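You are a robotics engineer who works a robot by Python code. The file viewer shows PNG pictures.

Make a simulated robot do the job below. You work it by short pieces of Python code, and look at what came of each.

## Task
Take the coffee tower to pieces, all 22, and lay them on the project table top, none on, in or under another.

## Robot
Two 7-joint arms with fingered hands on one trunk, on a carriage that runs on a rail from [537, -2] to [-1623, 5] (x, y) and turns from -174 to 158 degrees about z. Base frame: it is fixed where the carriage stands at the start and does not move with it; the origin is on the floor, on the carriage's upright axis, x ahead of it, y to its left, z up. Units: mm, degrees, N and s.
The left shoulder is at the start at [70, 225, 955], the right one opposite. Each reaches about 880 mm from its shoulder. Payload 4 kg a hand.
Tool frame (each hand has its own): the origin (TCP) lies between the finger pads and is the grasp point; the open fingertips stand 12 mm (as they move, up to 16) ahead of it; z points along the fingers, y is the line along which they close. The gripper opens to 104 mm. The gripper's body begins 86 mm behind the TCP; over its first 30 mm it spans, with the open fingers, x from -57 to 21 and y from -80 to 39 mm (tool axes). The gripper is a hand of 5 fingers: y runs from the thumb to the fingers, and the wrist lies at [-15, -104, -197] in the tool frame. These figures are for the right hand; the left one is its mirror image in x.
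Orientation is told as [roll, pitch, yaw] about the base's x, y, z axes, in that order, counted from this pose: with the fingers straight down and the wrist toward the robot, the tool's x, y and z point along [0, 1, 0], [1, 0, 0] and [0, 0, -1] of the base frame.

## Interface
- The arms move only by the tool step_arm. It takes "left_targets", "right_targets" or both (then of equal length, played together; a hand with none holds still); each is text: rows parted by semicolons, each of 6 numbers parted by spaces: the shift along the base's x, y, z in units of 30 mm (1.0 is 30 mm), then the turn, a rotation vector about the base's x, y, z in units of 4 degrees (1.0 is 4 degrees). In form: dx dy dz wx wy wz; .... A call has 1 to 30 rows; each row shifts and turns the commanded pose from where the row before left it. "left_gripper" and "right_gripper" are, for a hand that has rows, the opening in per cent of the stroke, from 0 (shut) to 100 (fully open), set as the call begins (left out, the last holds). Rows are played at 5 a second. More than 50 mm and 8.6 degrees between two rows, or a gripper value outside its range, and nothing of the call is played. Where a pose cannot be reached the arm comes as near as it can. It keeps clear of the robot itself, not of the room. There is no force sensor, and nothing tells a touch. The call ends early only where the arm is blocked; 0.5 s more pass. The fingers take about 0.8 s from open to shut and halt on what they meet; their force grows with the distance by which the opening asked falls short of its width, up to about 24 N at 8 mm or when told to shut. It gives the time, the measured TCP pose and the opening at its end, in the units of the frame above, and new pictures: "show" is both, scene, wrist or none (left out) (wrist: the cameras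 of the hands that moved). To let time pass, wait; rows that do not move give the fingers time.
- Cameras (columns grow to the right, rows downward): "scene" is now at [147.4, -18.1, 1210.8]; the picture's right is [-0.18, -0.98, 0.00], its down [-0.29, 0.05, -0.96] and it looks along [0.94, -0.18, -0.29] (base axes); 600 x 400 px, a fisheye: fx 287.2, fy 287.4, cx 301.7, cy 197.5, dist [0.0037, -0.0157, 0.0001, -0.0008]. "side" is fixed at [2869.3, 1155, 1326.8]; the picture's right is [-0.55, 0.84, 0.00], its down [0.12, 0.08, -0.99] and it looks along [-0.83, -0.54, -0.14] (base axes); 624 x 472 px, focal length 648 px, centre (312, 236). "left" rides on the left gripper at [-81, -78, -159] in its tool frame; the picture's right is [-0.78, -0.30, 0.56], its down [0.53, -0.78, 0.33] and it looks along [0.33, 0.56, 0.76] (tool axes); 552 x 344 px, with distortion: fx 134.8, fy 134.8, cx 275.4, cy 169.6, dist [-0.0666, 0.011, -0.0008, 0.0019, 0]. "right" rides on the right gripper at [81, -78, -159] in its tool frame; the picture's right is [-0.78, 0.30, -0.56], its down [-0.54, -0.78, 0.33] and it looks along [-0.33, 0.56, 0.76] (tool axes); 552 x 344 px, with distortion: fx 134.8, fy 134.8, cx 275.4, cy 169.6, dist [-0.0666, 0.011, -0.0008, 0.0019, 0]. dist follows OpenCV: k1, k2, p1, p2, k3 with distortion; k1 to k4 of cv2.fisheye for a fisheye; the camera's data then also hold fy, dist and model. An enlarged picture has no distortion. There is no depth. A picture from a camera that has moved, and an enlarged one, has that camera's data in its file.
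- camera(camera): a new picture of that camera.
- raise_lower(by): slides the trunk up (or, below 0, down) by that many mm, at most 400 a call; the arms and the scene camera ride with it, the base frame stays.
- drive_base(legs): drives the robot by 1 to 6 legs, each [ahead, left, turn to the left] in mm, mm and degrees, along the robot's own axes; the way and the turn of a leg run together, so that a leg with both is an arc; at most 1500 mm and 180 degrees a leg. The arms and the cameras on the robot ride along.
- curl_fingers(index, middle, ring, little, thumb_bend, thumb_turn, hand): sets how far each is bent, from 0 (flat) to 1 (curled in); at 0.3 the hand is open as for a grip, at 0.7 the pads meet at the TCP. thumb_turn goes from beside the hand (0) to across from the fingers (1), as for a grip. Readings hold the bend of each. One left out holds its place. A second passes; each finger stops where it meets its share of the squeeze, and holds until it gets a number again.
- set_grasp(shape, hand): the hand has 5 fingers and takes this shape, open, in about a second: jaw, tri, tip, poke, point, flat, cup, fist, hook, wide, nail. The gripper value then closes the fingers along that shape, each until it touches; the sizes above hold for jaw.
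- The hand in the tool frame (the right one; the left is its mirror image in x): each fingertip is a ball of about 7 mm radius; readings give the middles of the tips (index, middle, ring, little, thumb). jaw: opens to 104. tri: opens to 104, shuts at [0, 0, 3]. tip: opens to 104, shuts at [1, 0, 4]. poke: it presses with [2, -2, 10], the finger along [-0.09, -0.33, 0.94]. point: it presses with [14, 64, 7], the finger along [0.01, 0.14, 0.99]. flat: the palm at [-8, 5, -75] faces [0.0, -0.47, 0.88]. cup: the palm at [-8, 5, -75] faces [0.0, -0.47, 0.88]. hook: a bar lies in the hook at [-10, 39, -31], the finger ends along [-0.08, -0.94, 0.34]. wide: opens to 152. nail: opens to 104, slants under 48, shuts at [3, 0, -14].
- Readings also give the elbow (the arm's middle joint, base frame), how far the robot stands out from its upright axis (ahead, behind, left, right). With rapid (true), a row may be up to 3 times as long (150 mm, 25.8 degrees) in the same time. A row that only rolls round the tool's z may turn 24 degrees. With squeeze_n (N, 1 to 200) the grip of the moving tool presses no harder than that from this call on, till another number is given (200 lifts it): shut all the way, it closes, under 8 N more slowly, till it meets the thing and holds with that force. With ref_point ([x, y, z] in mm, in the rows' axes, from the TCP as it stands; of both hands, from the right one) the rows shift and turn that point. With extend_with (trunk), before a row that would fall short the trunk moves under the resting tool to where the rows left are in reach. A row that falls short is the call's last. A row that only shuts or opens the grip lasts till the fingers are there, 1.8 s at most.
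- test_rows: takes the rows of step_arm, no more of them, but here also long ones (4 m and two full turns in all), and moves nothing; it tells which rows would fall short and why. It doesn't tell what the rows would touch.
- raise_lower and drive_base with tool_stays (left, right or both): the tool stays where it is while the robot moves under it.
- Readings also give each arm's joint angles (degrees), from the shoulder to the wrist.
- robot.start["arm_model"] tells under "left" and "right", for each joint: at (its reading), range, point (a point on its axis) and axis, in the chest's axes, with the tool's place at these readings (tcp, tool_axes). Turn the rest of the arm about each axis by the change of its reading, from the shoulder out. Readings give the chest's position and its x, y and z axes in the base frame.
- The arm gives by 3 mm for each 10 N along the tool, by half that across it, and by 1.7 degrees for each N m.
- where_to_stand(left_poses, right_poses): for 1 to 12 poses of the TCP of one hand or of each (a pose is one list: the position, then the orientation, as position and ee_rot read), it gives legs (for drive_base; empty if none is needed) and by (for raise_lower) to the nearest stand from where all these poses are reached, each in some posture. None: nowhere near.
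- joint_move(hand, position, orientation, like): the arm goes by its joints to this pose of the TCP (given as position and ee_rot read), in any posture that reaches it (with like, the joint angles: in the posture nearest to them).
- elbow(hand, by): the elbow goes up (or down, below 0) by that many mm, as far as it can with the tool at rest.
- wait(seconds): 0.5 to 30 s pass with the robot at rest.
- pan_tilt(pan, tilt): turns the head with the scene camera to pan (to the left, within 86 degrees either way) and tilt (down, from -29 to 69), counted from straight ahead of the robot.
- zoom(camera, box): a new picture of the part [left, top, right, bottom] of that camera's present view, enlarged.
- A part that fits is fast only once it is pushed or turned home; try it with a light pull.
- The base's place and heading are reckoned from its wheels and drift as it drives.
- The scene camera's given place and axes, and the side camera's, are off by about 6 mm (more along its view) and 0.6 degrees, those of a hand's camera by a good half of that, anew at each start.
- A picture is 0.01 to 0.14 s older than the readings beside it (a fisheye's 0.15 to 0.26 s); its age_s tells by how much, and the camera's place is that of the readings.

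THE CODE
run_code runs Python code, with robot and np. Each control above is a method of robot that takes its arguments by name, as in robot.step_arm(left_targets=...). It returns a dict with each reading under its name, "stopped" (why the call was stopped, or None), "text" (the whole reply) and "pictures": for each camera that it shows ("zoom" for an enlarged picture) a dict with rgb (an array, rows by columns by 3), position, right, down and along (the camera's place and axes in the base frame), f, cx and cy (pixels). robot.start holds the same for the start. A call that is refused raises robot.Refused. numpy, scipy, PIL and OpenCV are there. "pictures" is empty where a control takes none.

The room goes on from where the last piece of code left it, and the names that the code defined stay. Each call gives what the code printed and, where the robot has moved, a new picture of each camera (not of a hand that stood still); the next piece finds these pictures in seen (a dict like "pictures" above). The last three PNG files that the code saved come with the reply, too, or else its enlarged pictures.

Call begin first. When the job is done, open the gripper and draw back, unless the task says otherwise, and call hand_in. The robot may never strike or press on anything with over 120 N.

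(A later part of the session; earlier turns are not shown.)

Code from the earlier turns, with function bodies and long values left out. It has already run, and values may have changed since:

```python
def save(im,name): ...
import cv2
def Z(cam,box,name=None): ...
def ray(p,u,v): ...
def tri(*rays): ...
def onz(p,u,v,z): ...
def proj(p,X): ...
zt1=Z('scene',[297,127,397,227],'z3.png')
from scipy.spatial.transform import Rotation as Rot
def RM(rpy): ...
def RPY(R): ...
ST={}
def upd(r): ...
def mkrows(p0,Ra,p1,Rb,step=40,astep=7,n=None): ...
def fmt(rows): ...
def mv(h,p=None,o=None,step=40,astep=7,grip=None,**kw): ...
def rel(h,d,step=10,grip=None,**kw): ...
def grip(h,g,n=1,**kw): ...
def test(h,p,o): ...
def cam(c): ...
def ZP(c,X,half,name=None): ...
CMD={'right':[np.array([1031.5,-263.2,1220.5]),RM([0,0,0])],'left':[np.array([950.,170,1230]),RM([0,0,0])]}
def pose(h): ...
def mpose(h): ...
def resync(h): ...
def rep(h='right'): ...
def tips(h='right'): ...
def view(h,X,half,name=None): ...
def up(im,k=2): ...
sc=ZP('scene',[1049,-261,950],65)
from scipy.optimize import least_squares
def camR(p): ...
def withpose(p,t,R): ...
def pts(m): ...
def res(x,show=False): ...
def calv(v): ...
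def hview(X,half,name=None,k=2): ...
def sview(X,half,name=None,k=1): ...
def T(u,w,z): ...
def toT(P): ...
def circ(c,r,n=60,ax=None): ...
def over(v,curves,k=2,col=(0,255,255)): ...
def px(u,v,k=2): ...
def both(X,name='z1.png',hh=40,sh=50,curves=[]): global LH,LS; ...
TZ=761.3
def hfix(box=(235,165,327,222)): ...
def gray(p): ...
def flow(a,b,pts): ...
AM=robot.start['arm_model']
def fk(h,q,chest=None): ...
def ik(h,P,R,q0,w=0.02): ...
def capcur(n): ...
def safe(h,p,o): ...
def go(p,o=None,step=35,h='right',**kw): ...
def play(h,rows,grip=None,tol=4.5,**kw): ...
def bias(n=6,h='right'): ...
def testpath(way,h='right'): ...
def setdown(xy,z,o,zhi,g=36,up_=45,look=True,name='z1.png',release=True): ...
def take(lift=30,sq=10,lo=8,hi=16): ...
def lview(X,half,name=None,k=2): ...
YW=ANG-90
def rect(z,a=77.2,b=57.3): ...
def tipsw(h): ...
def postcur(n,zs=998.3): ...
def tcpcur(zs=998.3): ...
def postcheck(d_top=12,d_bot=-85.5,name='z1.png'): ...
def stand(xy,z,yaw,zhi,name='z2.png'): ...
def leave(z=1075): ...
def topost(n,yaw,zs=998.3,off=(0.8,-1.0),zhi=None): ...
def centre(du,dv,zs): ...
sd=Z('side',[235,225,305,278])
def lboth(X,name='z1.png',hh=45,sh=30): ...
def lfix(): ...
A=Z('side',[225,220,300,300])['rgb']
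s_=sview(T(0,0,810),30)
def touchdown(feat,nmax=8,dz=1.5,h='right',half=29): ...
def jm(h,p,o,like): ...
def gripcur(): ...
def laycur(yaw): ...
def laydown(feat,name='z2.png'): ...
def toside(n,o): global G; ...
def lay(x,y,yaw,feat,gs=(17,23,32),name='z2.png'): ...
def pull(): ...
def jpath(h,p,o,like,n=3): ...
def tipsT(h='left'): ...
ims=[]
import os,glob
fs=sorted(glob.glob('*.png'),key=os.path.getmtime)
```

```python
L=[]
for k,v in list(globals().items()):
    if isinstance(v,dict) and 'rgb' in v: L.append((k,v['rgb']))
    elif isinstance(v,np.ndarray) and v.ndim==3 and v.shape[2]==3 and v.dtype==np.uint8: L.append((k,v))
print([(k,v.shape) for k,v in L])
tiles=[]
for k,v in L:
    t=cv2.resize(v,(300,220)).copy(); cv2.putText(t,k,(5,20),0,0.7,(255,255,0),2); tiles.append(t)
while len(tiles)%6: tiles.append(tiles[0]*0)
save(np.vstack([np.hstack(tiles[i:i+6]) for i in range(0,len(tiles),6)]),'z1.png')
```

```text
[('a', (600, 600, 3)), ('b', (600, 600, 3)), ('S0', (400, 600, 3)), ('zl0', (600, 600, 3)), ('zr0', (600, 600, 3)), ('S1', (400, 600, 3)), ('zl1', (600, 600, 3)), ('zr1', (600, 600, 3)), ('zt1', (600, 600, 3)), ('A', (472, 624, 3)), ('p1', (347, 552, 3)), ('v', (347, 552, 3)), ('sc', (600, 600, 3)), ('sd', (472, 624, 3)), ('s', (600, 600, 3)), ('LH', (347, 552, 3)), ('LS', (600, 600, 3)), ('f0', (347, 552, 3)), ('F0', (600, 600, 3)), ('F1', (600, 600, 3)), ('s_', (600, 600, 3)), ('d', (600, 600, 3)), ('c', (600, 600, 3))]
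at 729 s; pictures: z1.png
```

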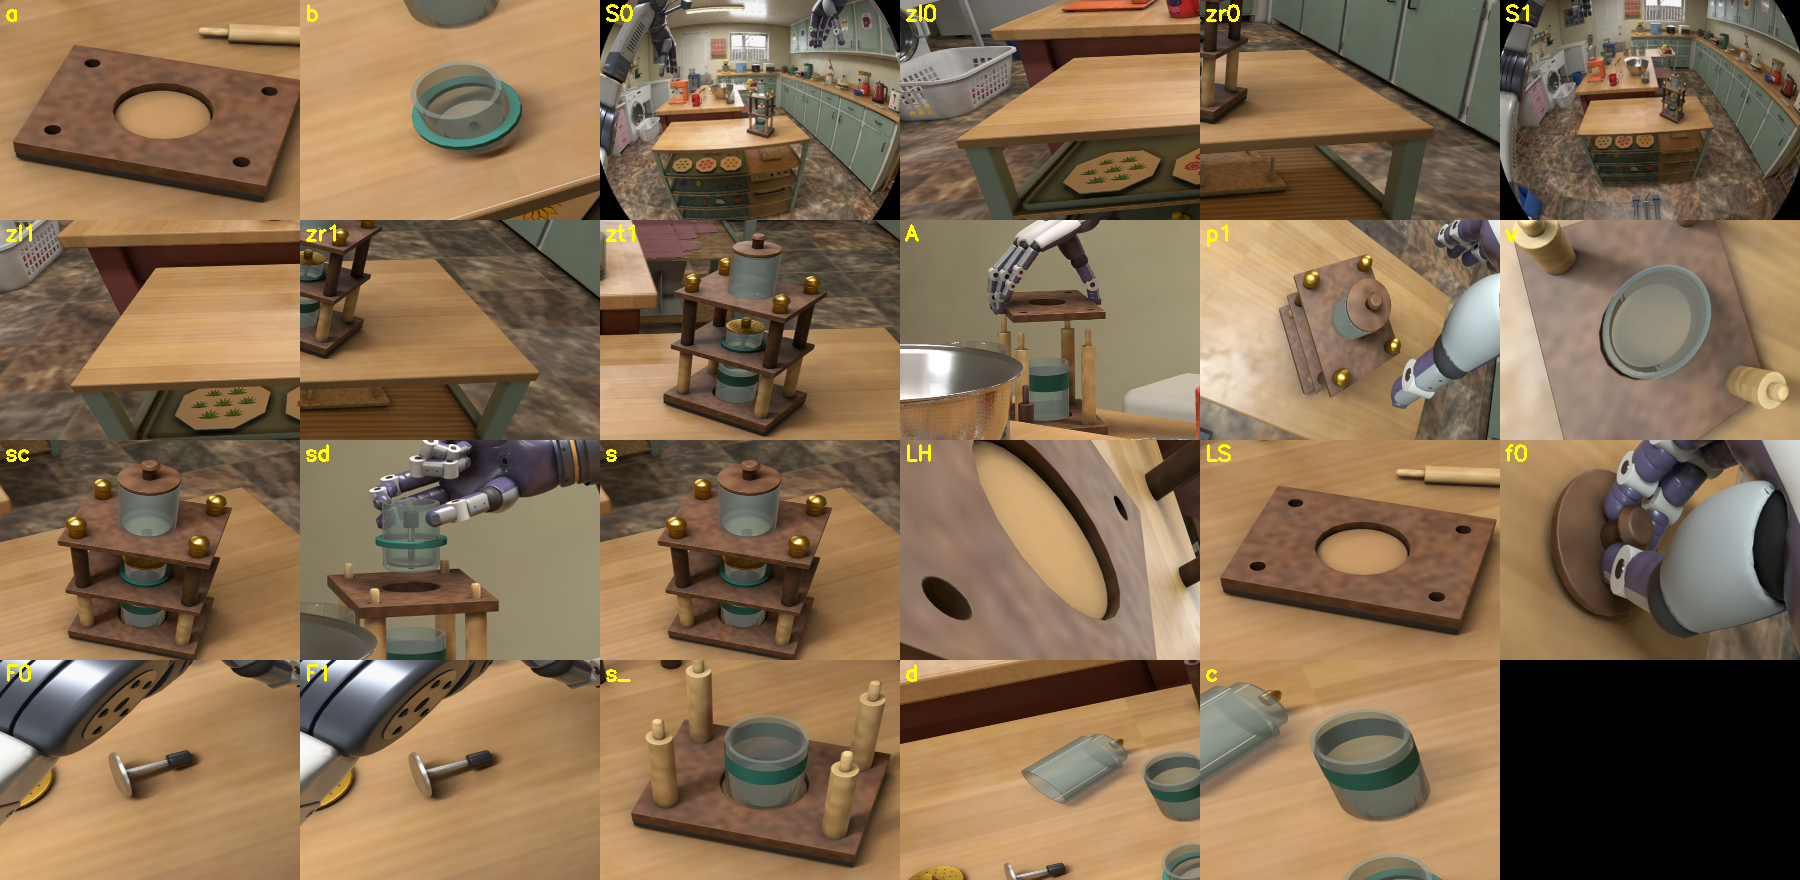

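```python
save(np.hstack([up(zt1['rgb'] if isinstance(zt1,dict) else zt1,1),sc['rgb']]),'z1.png')
save(up(sd['rgb'] if isinstance(sd,dict) else sd,2),'z2.png')
save(np.hstack([cv2.resize(A['rgb'] if isinstance(A,dict) else A,(793,600)),s_['rgb'] if isinstance(s_,dict) else s_]),'z3.png')
```

```text
at 729 s; pictures: z1.png, z2.png, z3.png
```

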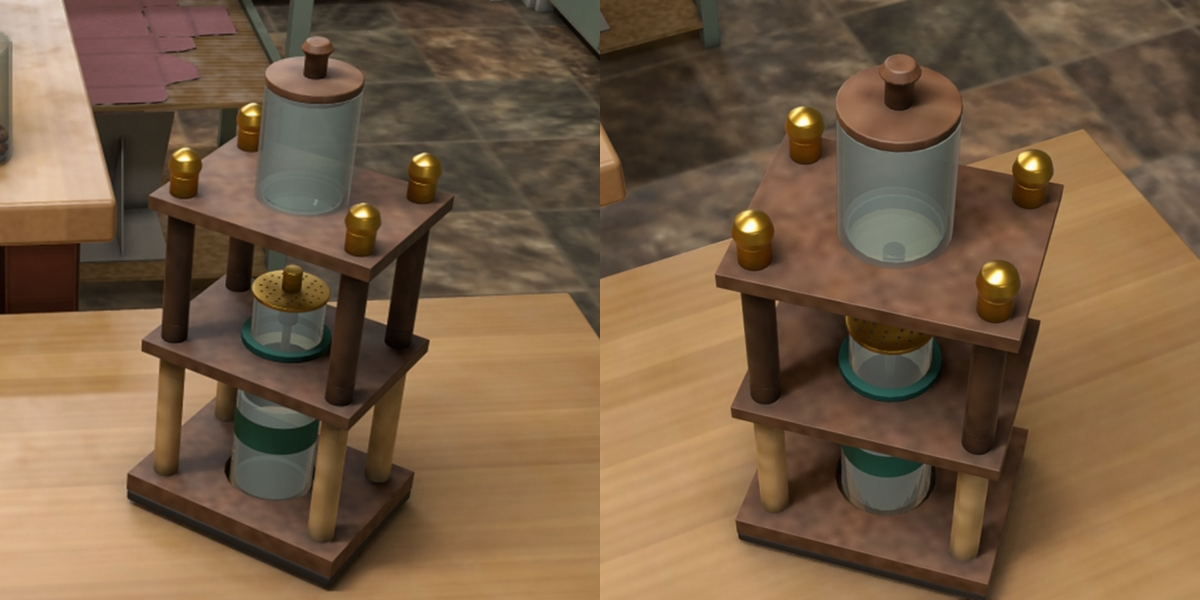

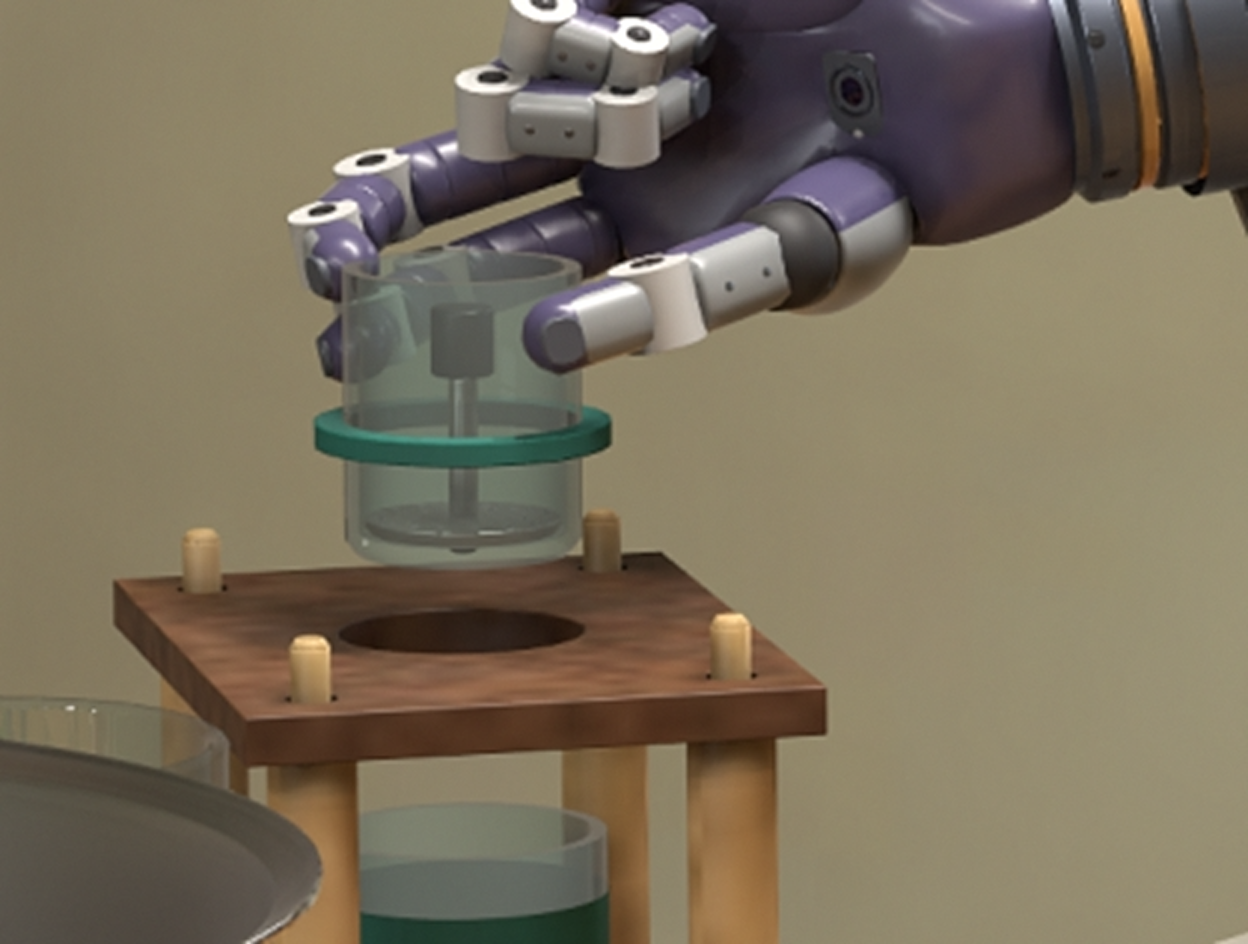

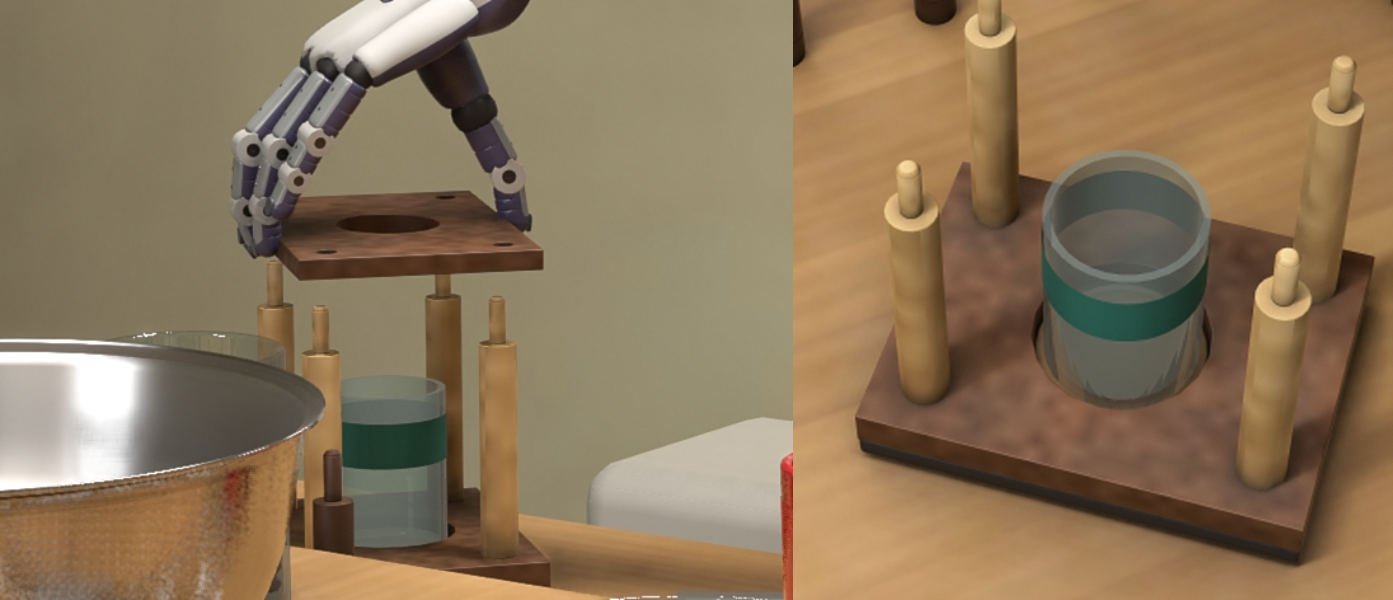

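```python
upd(robot.set_grasp(shape='poke',hand='left')); tips('left')
PV=np.array([1140,-243,825.])
go(PV,[0,0,YW],h='left',step=20); rep('left')
K0=lview(T(0,0,782),36,'z1.png'); print(K0['position'],K0['f'])
KS0=sview(T(0,0,782),30,'z2.png')
```

```text
poke 0.0 [[-0.4, 6.0, 4.3], [8.2, -3.3, -42.2], [25.1, -7.3, -49.2], [38.0, -9.3, -57.5], [-10.7, 0.6, -38.2]] [0.68, 0.9, 0.91, 0.93, 1.0, 0.94]
left t 731.7 pos [1140.1 -243.8  824.4] err [ 0.1 -0.8 -0.6] rot [  0.1   0.3 -41.3] rerr [ 0.27  0.16 -0.16] gap 0.0 q [ 75. -20. -85.  36.  62. -49.  19.]
[1027.3 -255.5  982.9] 594.1
at 732 s; pictures: scene, left, side, z1.png, z2.png
```

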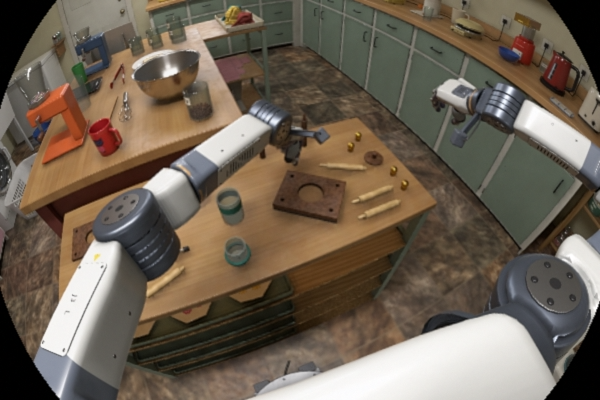

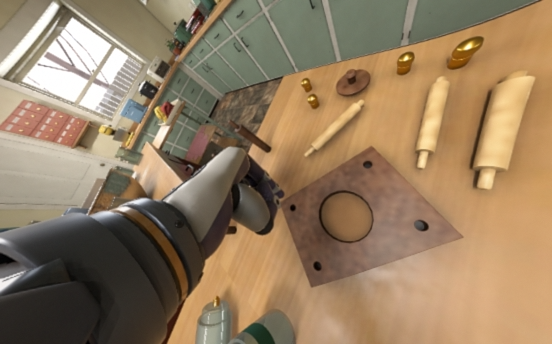

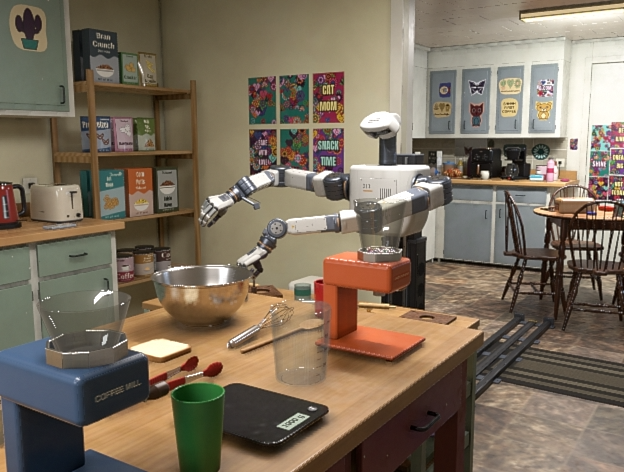

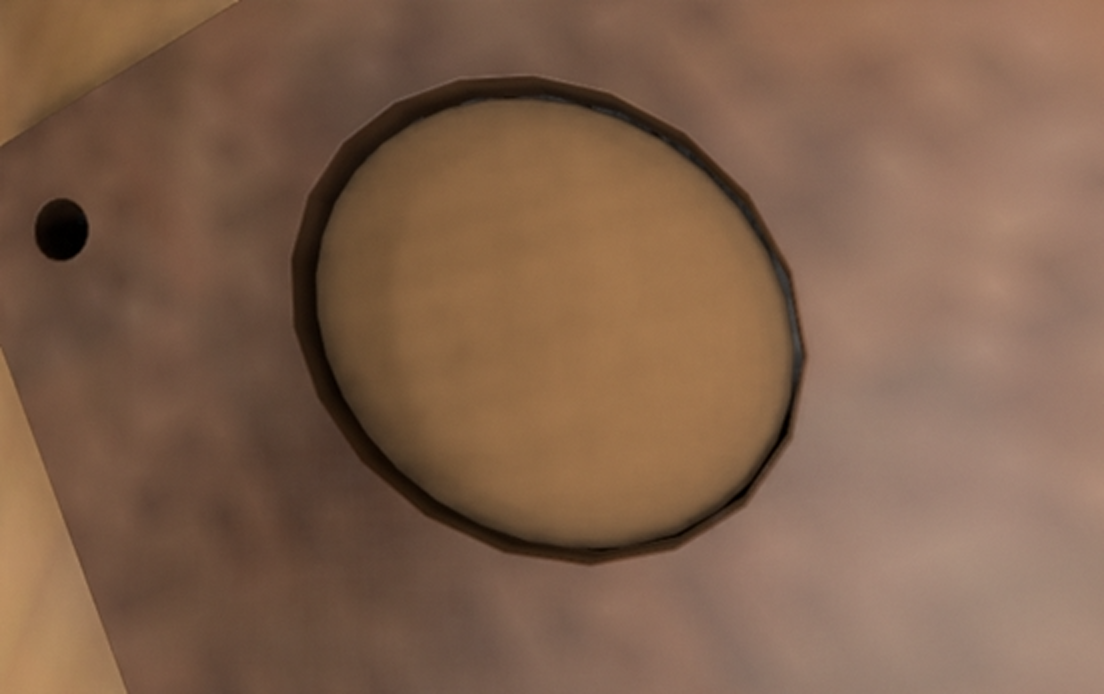

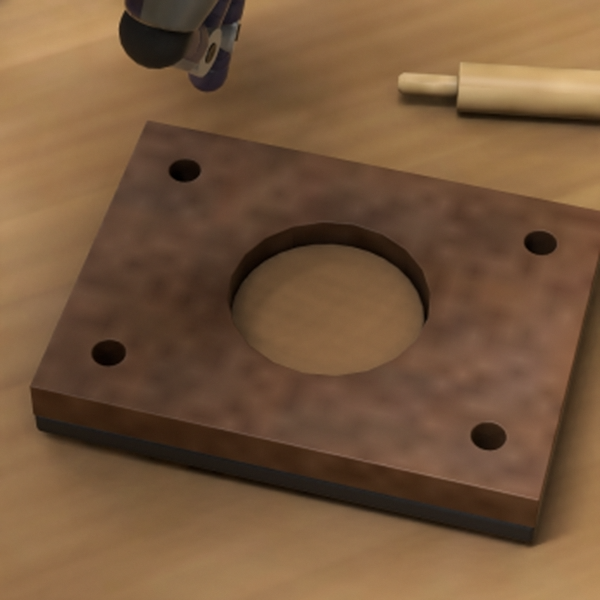

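```python
go(T(0,-6,825),h='left',step=20); mv('left',T(0,-6,796),step=10)
print(mpose('left')[0]-CMD['left'][0])
for i in range(9):
    rel('left',np.array([0,0,-1.5]),step=2,tol=8)
    e=mpose('left')[0]-CMD['left'][0]; print(CMD['left'][0][2].round(1),e.round(1),tipsT()[0],ST['left_fingertips'][0])
    if e[2]>1.0: break
lboth(T(0,0,785),'z1.png',hh=50,sh=35)
```

```text
[ 0.15  0.17 -1.1 ]
794.5 [ 1.1  0.3 -1.3] [ -2.   -4.5 790. ] [-2.9, 0.9, 3.2]
793.0 [ 0.3 -0.4 -0.8] [ -3.   -4.6 789. ] [-2.9, 0.9, 3.2]
791.5 [-0.  -0.5 -0.2] [ -3.3  -4.8 788.1] [-2.9, 0.9, 3.2]
790.0 [ 0.2 -0.9  0.4] [ -3.5  -4.4 787.2] [-2.9, 0.9, 3.2]
788.5 [ 0.3 -1.   1.8] [ -3.5  -4.2 787.1] [-2.9, 0.9, 3.2]
at 737 s; pictures: scene, left, side, z1.png
```

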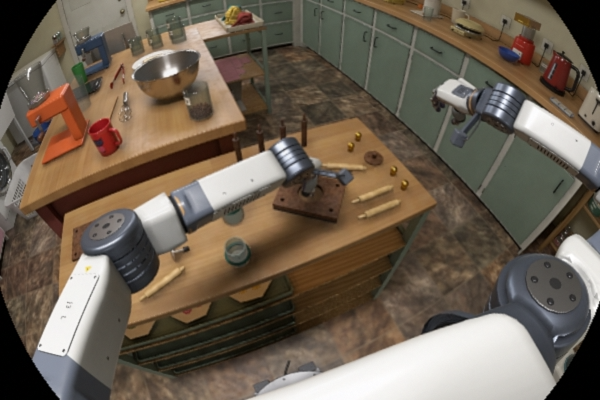

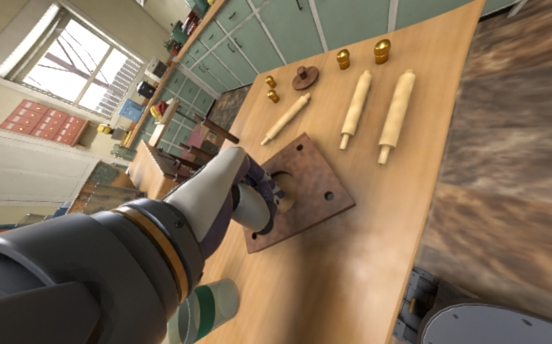

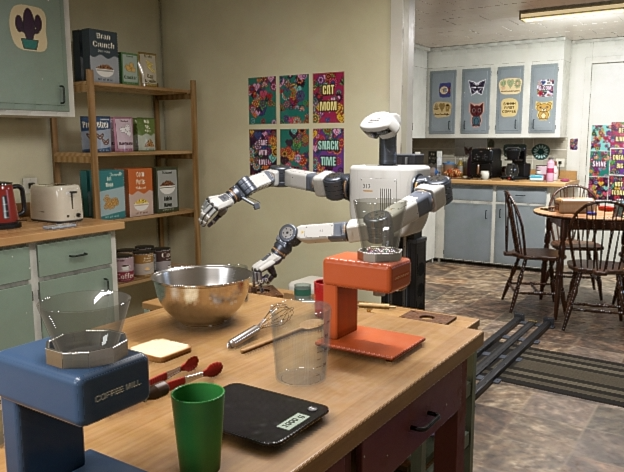

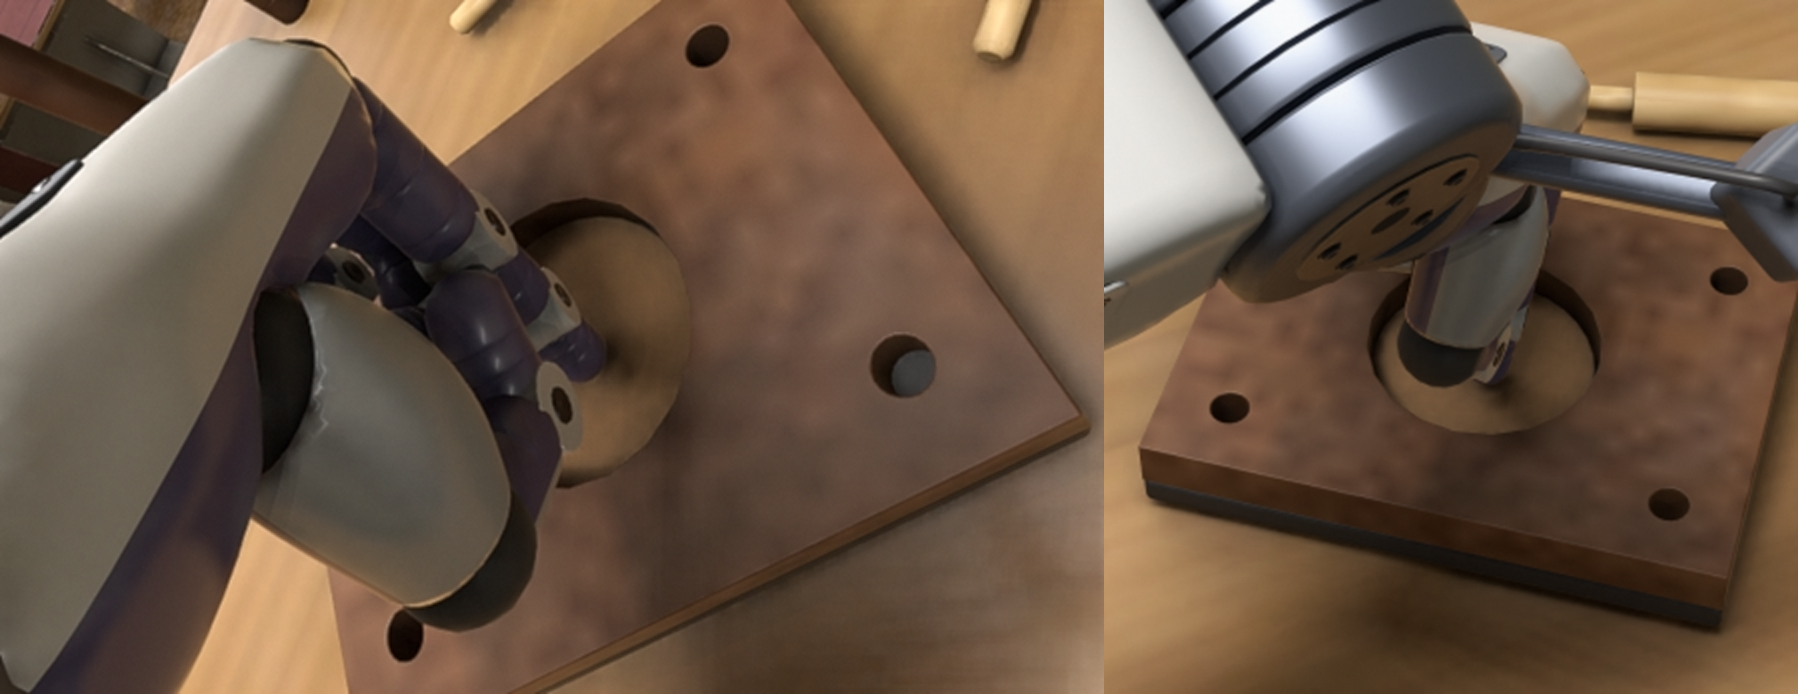

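```python
rel('left',np.array([0,0,1.]),step=2,tol=8)
I=[sview(T(0,0,782),22)['rgb']]
rel('left',np.array([0,-7,0.]),step=2,tol=9); print(mpose('left')[0]-CMD['left'][0]); I.append(sview(T(0,0,782),22)['rgb'])
rel('left',np.array([0,14,0.]),step=2,tol=9); print(mpose('left')[0]-CMD['left'][0]); I.append(sview(T(0,0,782),22)['rgb'])
rel('left',np.array([0,0,6.]),step=3,tol=9)
rel('left',np.array([0,0,30.]),step=15)
go(PV,[0,0,YW],h='left',step=20)
K1=lview(T(0,0,782),36)
save(np.hstack(I),'z1.png')
save(np.hstack([up(K0['rgb'][:,100:450],3),up(K1['rgb'][:,100:450],3)]),'z2.png'); print(K0['position'],K1['position'])
```

```text
[-0.25 -0.83 -1.5 ]
[0.95 0.57 0.  ]
[1027.3 -255.5  982.9] [1027.  -252.9  983.1]
at 743 s; pictures: scene, left, side, z1.png
```

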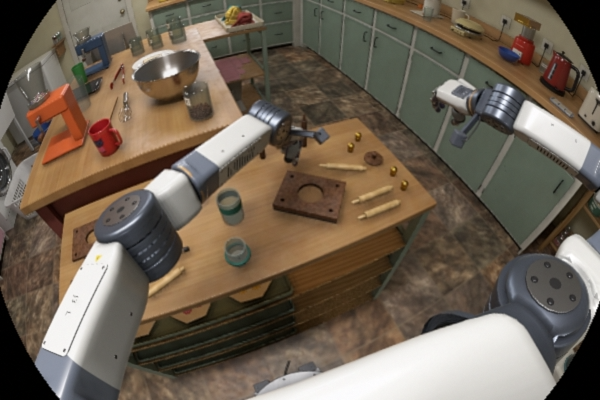

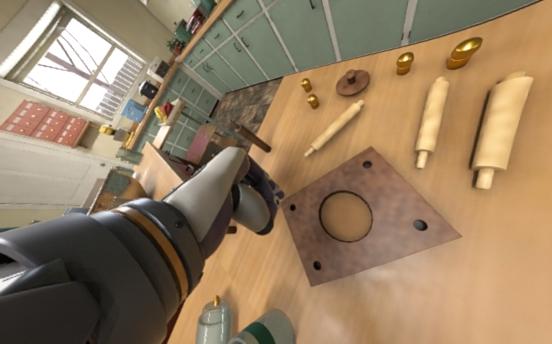

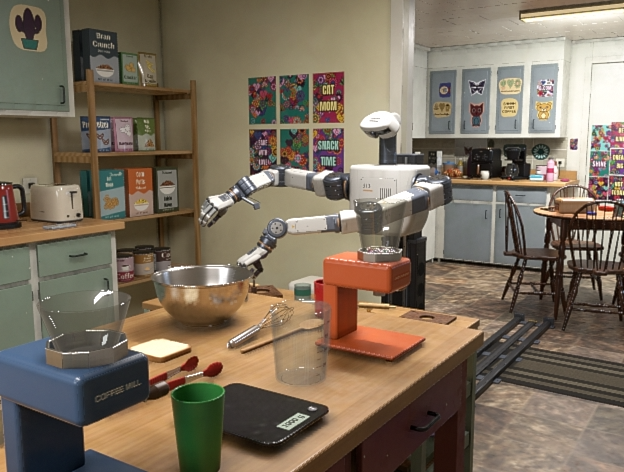

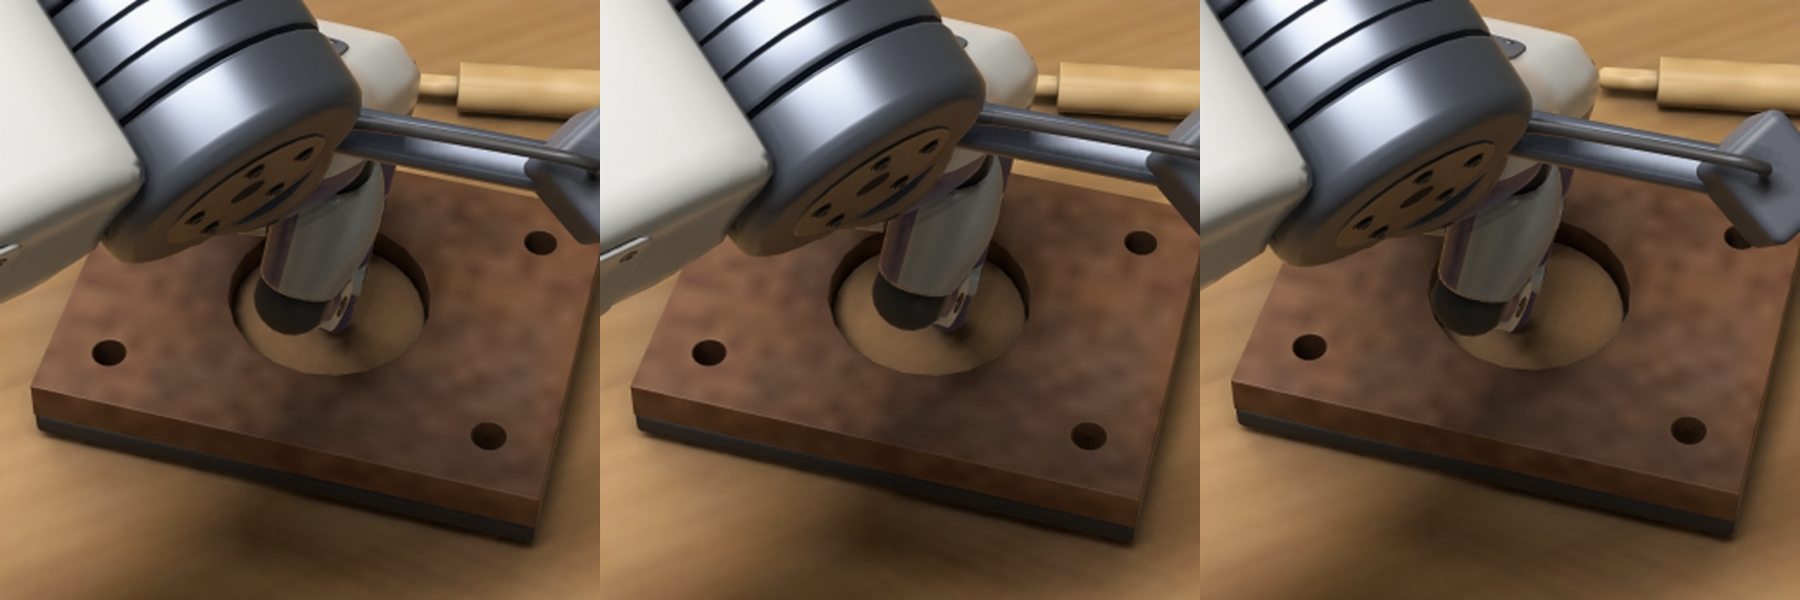

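```python
save(np.hstack([up(K0['rgb'][20:300,130:420],3),up(K1['rgb'][20:300,130:420],3)]),'y1.png')
save(np.hstack([up(i[210:390,215:445],2) for i in I]),'y2.png')
```

```text
at 743 s; pictures: y1.png, y2.png
```

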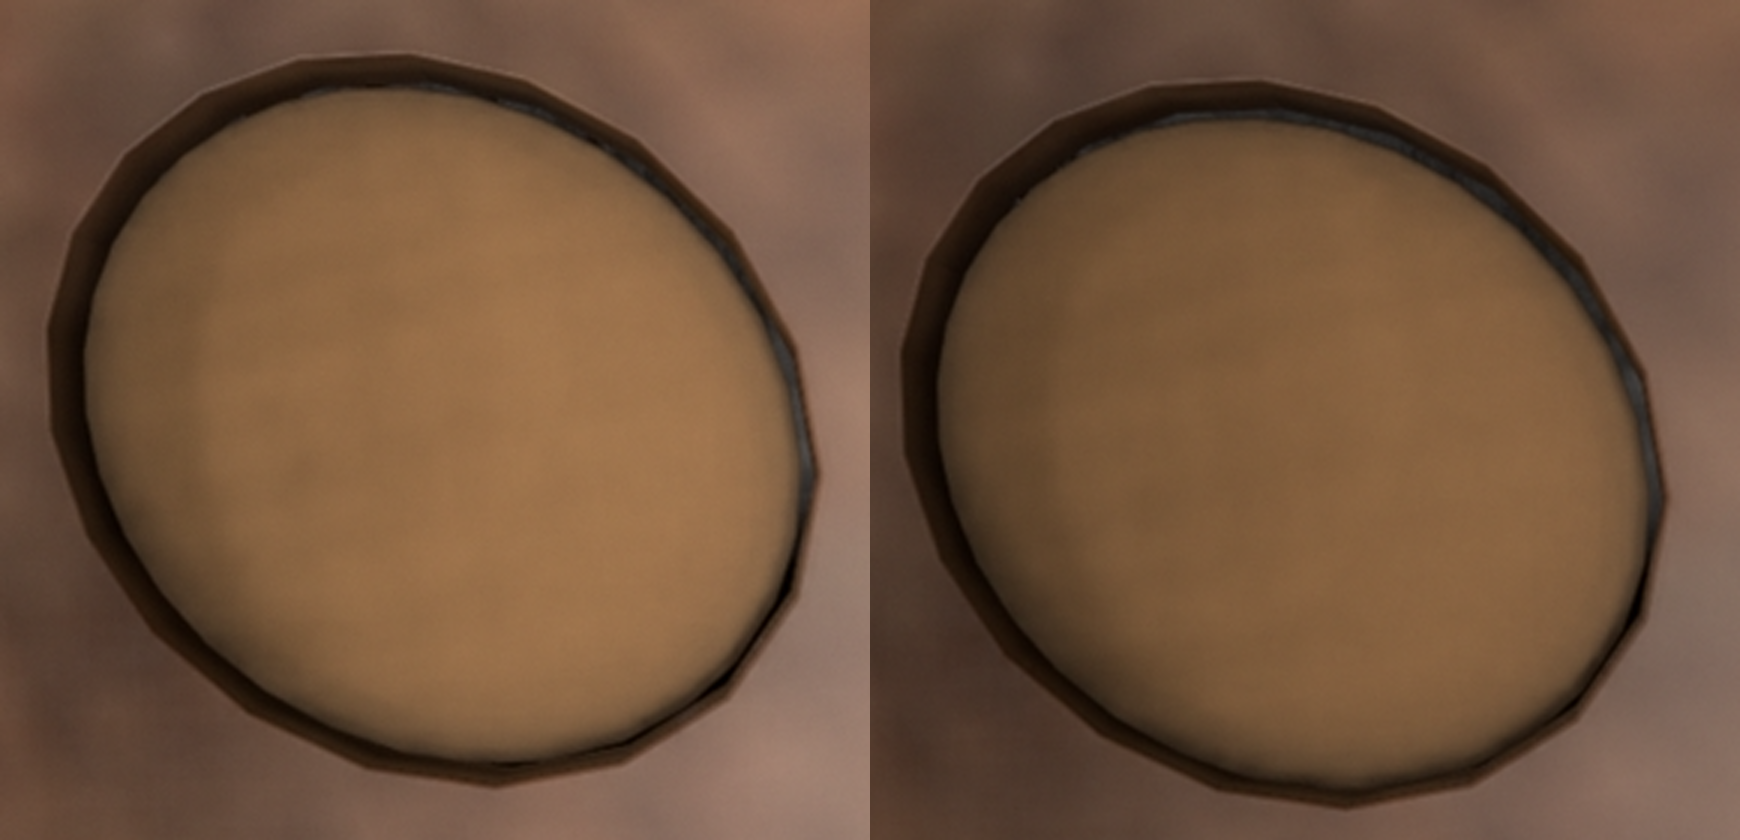

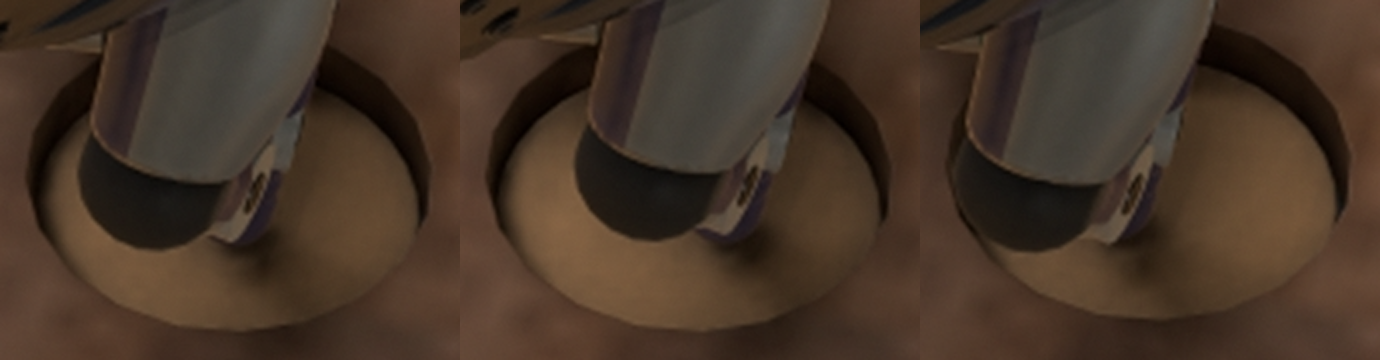

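```python
def ik2(h,P,R,q0,ch,w=0.02):
    lo,hi=np.array(AM[h]['range']).T
    def f(q):
        p,Rr,J=fk(h,q,ch); m=np.minimum(q-lo,hi-q)
        return np.r_[p-P,Rot.from_matrix(Rr@R.T).as_rotvec(degrees=True)*3,w*(q-q0),0.03*np.maximum(0,20-m)]
    s=least_squares(f,np.clip(q0,lo+1,hi-1),bounds=(lo,hi),max_nfev=40); return s.x,np.linalg.norm(s.fun[:6])
def Ry(a): return Rot.from_euler('y',a,degrees=True).as_matrix()
def arc(p0,R0_,piv,th,TH=26):
    # pose of a thing fixed to the base when base is tipped by th about far bottom edge piv (then about its top edge)
    a=min(th,90); p=piv+Ry(a)@(p0-piv); R=Ry(a)@R0_
    if th>90:
        pv=piv+np.array([TH,0,0]); p=pv+Ry(th-90)@(p-pv); R=Ry(th-90)@R
    return p,R
import time
t0=time.time()
for h,yaws,seeds in (('right',(0,30),[[10,30,-20,70,0,30,0],[10,60,-60,70,60,60,0]]),('left',(-30,-55),[[10,10,-30,70,0,-30,0],[20,20,-70,70,60,-30,30]])):
  for cz in (1137,950):
    for yaw in yaws:
      ch=np.array([503.5,-0.6,cz]); p0=np.array([878,-200,774.5]); piv=np.array([864+162.4,-200,761.3]); Rg=RM([0,-80,yaw])
      # seed from the natural vertical end of the arc
      q=np.array([70,-13,-92,59,48,-52,42.]) if h=='left' else np.array([40,60,-60,100,-60,60,-20.])
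      out=[]
      for th in (110,90,60,30,15,0):
          p,R=arc(p0,Rg,piv,th); q,e=ik2(h,p,R,q,ch); out.append((th,round(e,1),q.round().astype(int).tolist(),fk(h,q,ch)[2][3].round().astype(int).tolist()))
      print(h,cz,yaw); [print('   ',o) for o in (out[0],out[2],out[3],out[5])]
print(time.time()-t0)
```

```text
right 1137 0
    (110, np.float64(0.0), [84, 38, -82, 82, -100, 88, -137], [853, -419, 1111])
    (60, np.float64(6.5), [99, 60, -122, 144, -164, 76, -78], [756, -513, 1157])
    (30, np.float64(76.6), [100, 18, -147, 144, -164, 115, -32], [897, -322, 1180])
    (0, np.float64(169.0), [89, 14, -147, 131, -164, 115, -27], [905, -298, 1115])
right 1137 30
    (110, np.float64(0.0), [69, 47, -64, 82, -87, 76, -138], [803, -464, 1058])
    (60, np.float64(0.1), [15, 79, -38, 136, -161, 28, -98], [608, -557, 1068])
    (30, np.float64(0.0), [-39, 40, 0, 131, -164, -6, -152], [426, -445, 922])
    (0, np.float64(4.4), [-29, 36, -19, 99, -164, -58, -172], [456, -422, 884])
right 950 0
    (110, np.float64(0.0), [103, 34, -79, 73, -90, 104, -140], [860, -397, 1018])
    (60, np.float64(0.0), [98, 64, -73, 144, -125, 90, -103], [738, -523, 978])
    (30, np.float64(97.6), [130, -18, -147, 144, -118, 115, 3], [828, -108, 1143])
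    (0, np.float64(121.0), [124, -23, -147, 144, -110, 115, 17], [838, -83, 1111])
right 950 30
    (110, np.float64(0.0), [87, 44, -59, 77, -82, 95, -132], [832, -447, 949])
    (60, np.float64(0.0), [73, 85, -57, 139, -111, 45, -115], [619, -563, 947])
    (30, np.float64(35.5), [132, 115, -147, 144, -164, 1, -114], [484, -537, 846])
    (0, np.float64(60.5), [106, 112, -147, 138, -135, -38, -172], [465, -544, 901])
left 1137 -30
    (110, np.float64(0.0), [75, -5, -71, 57, 72, -71, 69], [901, 177, 1056])
    (60, np.float64(0.0), [63, 5, -90, 111, 2, -80, 105], [876, 232, 982])
    (30, np.float64(0.0), [56, -1, -114, 107, -40, -92, 114], [852, 203, 942])
    (0, np.float64(0.0), [43, -7, -128, 76, -73, -99, 121], [795, 169, 884])
left 1137 -55
    (110, np.float64(0.0), [62, 6, -65, 72, 70, -51, 77], [878, 239, 985])
    (60, np.float64(0.0), [32, 11, -65, 111, -4, -43, 85], [761, 274, 857])
    (30, np.float64(0.0), [22, 15, -77, 106, -71, -31, 117], [702, 294, 830])
    (0, np.float64(0.0), [30, 11, -98, 80, -116, -58, 145], [740, 271, 844])
left 950 -30
    (110, np.float64(0.0), [93, -8, -63, 50, 81, -85, 70], [906, 157, 978])
    (60, np.float64(0.0), [90, 2, -78, 114, 32, -88, 105], [914, 218, 951])
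    (30, np.float64(0.0), [88, -6, -103, 124, -7, -104, 114], [909, 170, 933])
    (0, np.float64(0.0), [69, -8, -124, 110, -55, -107, 103], [881, 159, 820])
left 950 -55
    (110, np.float64(0.0), [79, 4, -58, 73, 77, -66, 85], [910, 230, 898])
    (60, np.float64(0.0), [66, 11, -68, 120, 17, -64, 99], [885, 271, 821])
    (30, np.float64(0.0), [53, 13, -83, 127, -29, -58, 98], [844, 282, 751])
    (0, np.float64(0.0), [49, 16, -100, 114, -81, -53, 114], [821, 298, 728])
6.83186674118042
at 743 s; pictures: none, as the robot has not moved
```

```python
go((1056,-252,900),[0,0,YW],h='left',step=25)
go((950,50,1000),[0,0,YW],h='left',step=35)
v=sview([960,-220,765],90)
cur=[np.array([[896,y,TZ] for y in np.linspace(-400,-50,20)]),rect(788.5,81.2,61.35),np.array([[896,y,TZ-30] for y in np.linspace(-400,-50,20)])]
try:
    im=over(v,cur)
    save(im,'y1.png')
except Exception as e: print(e)
save(up(v['rgb'],2),'y2.png'); V1=v
```

```text
at 747 s; pictures: scene, left, side, y1.png, y2.png
```

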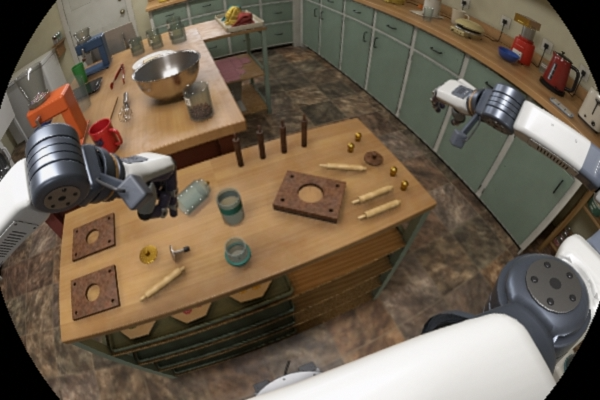

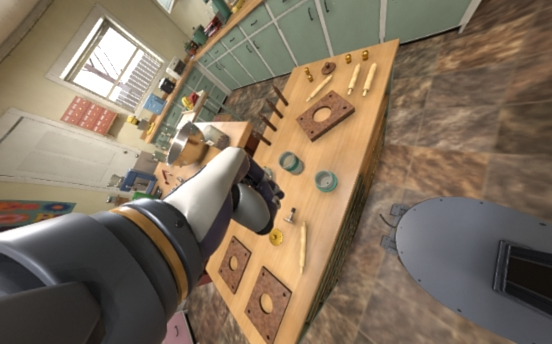

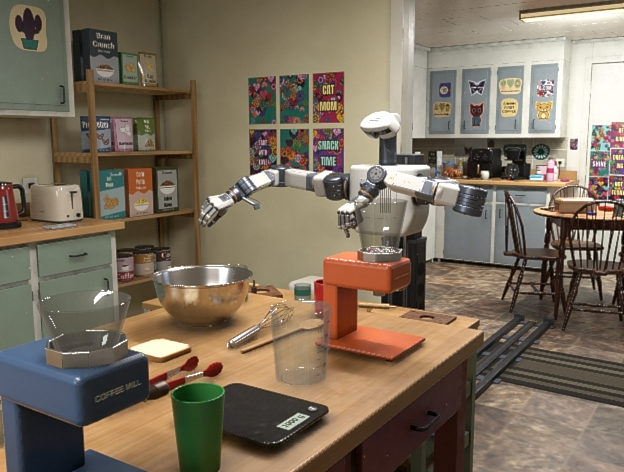

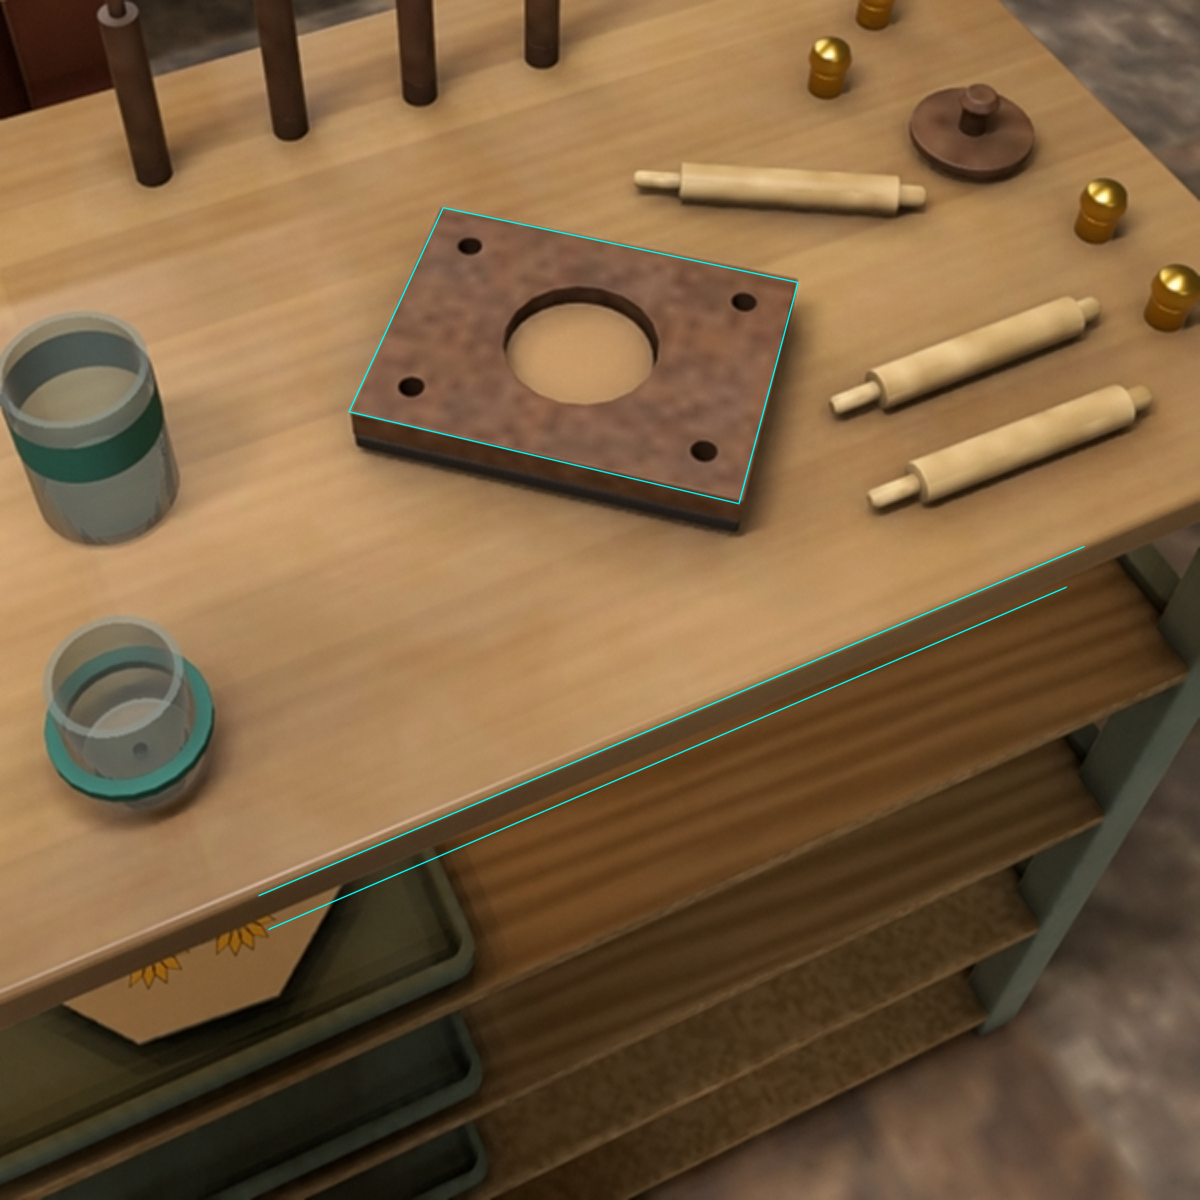

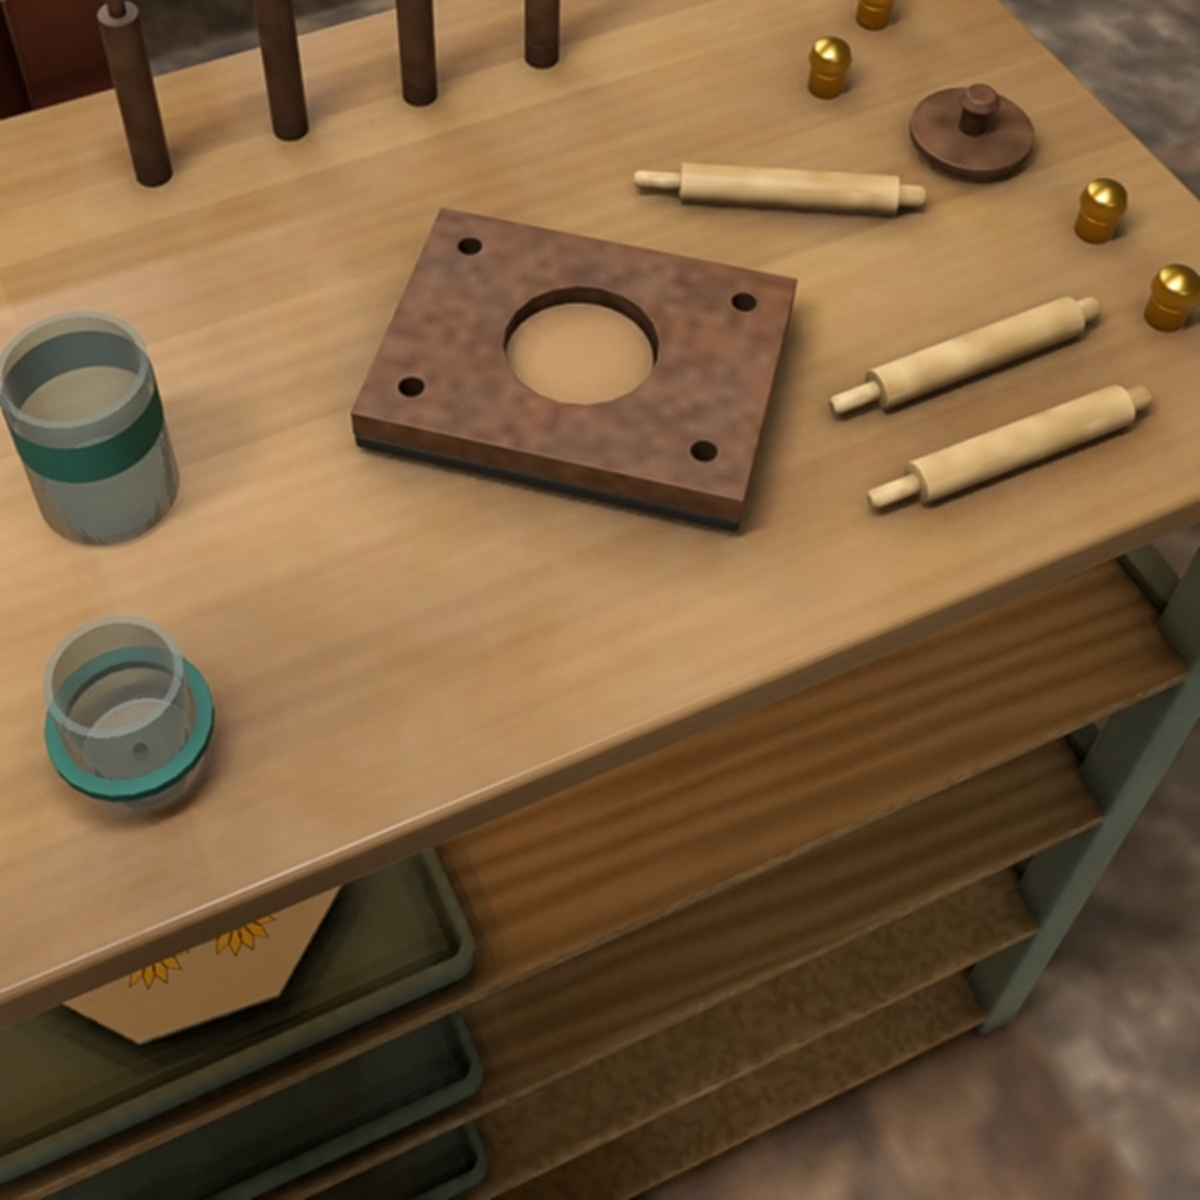

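```python
upd(robot.set_grasp(shape='wide',hand='left'))
go(T(-3,0,900),[0,0,-40.1],h='left',grip=95)
mv('left',T(-3,0,800),step=20); rep('left')
mv('left',T(-3,0,776),step=8); rep('left'); print(tipsT())
grip('left',87,2,squeeze_n=30)
grip('left',73,3,squeeze_n=30); print(ST['left_finger_gap'],tipsT())
rel('left',np.array([0,0,2.]),step=2,tol=8)
p0,Ra=pose('left')
try:
    play('left',mkrows(p0,Ra,p0+np.array([-20,12,0]),RM([0,0,-32]),n=5),tol=12)
except RuntimeError as e: print(e)
rep('left'); print(np.round(ST['left_fingertips'],1))
v=sview([1000,-220,775],60,'y1.png')
```

```text
left t 752.0 pos [1053.9 -255.7  799.5] err [-0.49 -1.92 -0.5 ] rot [  0.4   0.  -40.3] rerr [ 0.31 -0.26 -0.2 ] gap 144.0 q [ 72. -13. -92.  61.  48. -55.  44.]
left t 753.0 pos [1055.  -255.4  774.9] err [ 0.61 -1.62 -1.1 ] rot [  0.5   0.  -40.3] rerr [ 0.38 -0.32 -0.2 ] gap 144.0 q [ 71. -14. -94.  58.  48. -52.  45.]
[[ -9.1  80.6 785.1]
 [  8.4  81.1 784.7]
 [ 25.4  81.5 788.7]
 [ 41.6  74.8 808.1]
 [ -5.6 -78.4 786.7]]
121.6 [[-10.1  69.6 776.9]
 [  8.   68.3 775.6]
 [ 24.6  67.9 780.3]
 [ 40.1  60.  794.8]
 [ -5.  -66.7 779.5]]
left t 757.4 pos [1036.2 -243.4  776.8] err [ 1.81 -1.62 -1.2 ] rot [ -0.1   0.2 -32.6] rerr [ 0.02  0.22 -0.6 ] gap 118.5 q [ 68. -12. -91.  66.  39. -61.  56.]
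[[ -6.1  70.5  -3.1]
 [ 11.1  67.4  -0.9]
 [ 28.7  68.9  -4.1]
 [ 43.7  57.1 -19.2]
 [  2.  -66.4  -1.7]]
at 757 s; pictures: scene, left, side, y1.png
```

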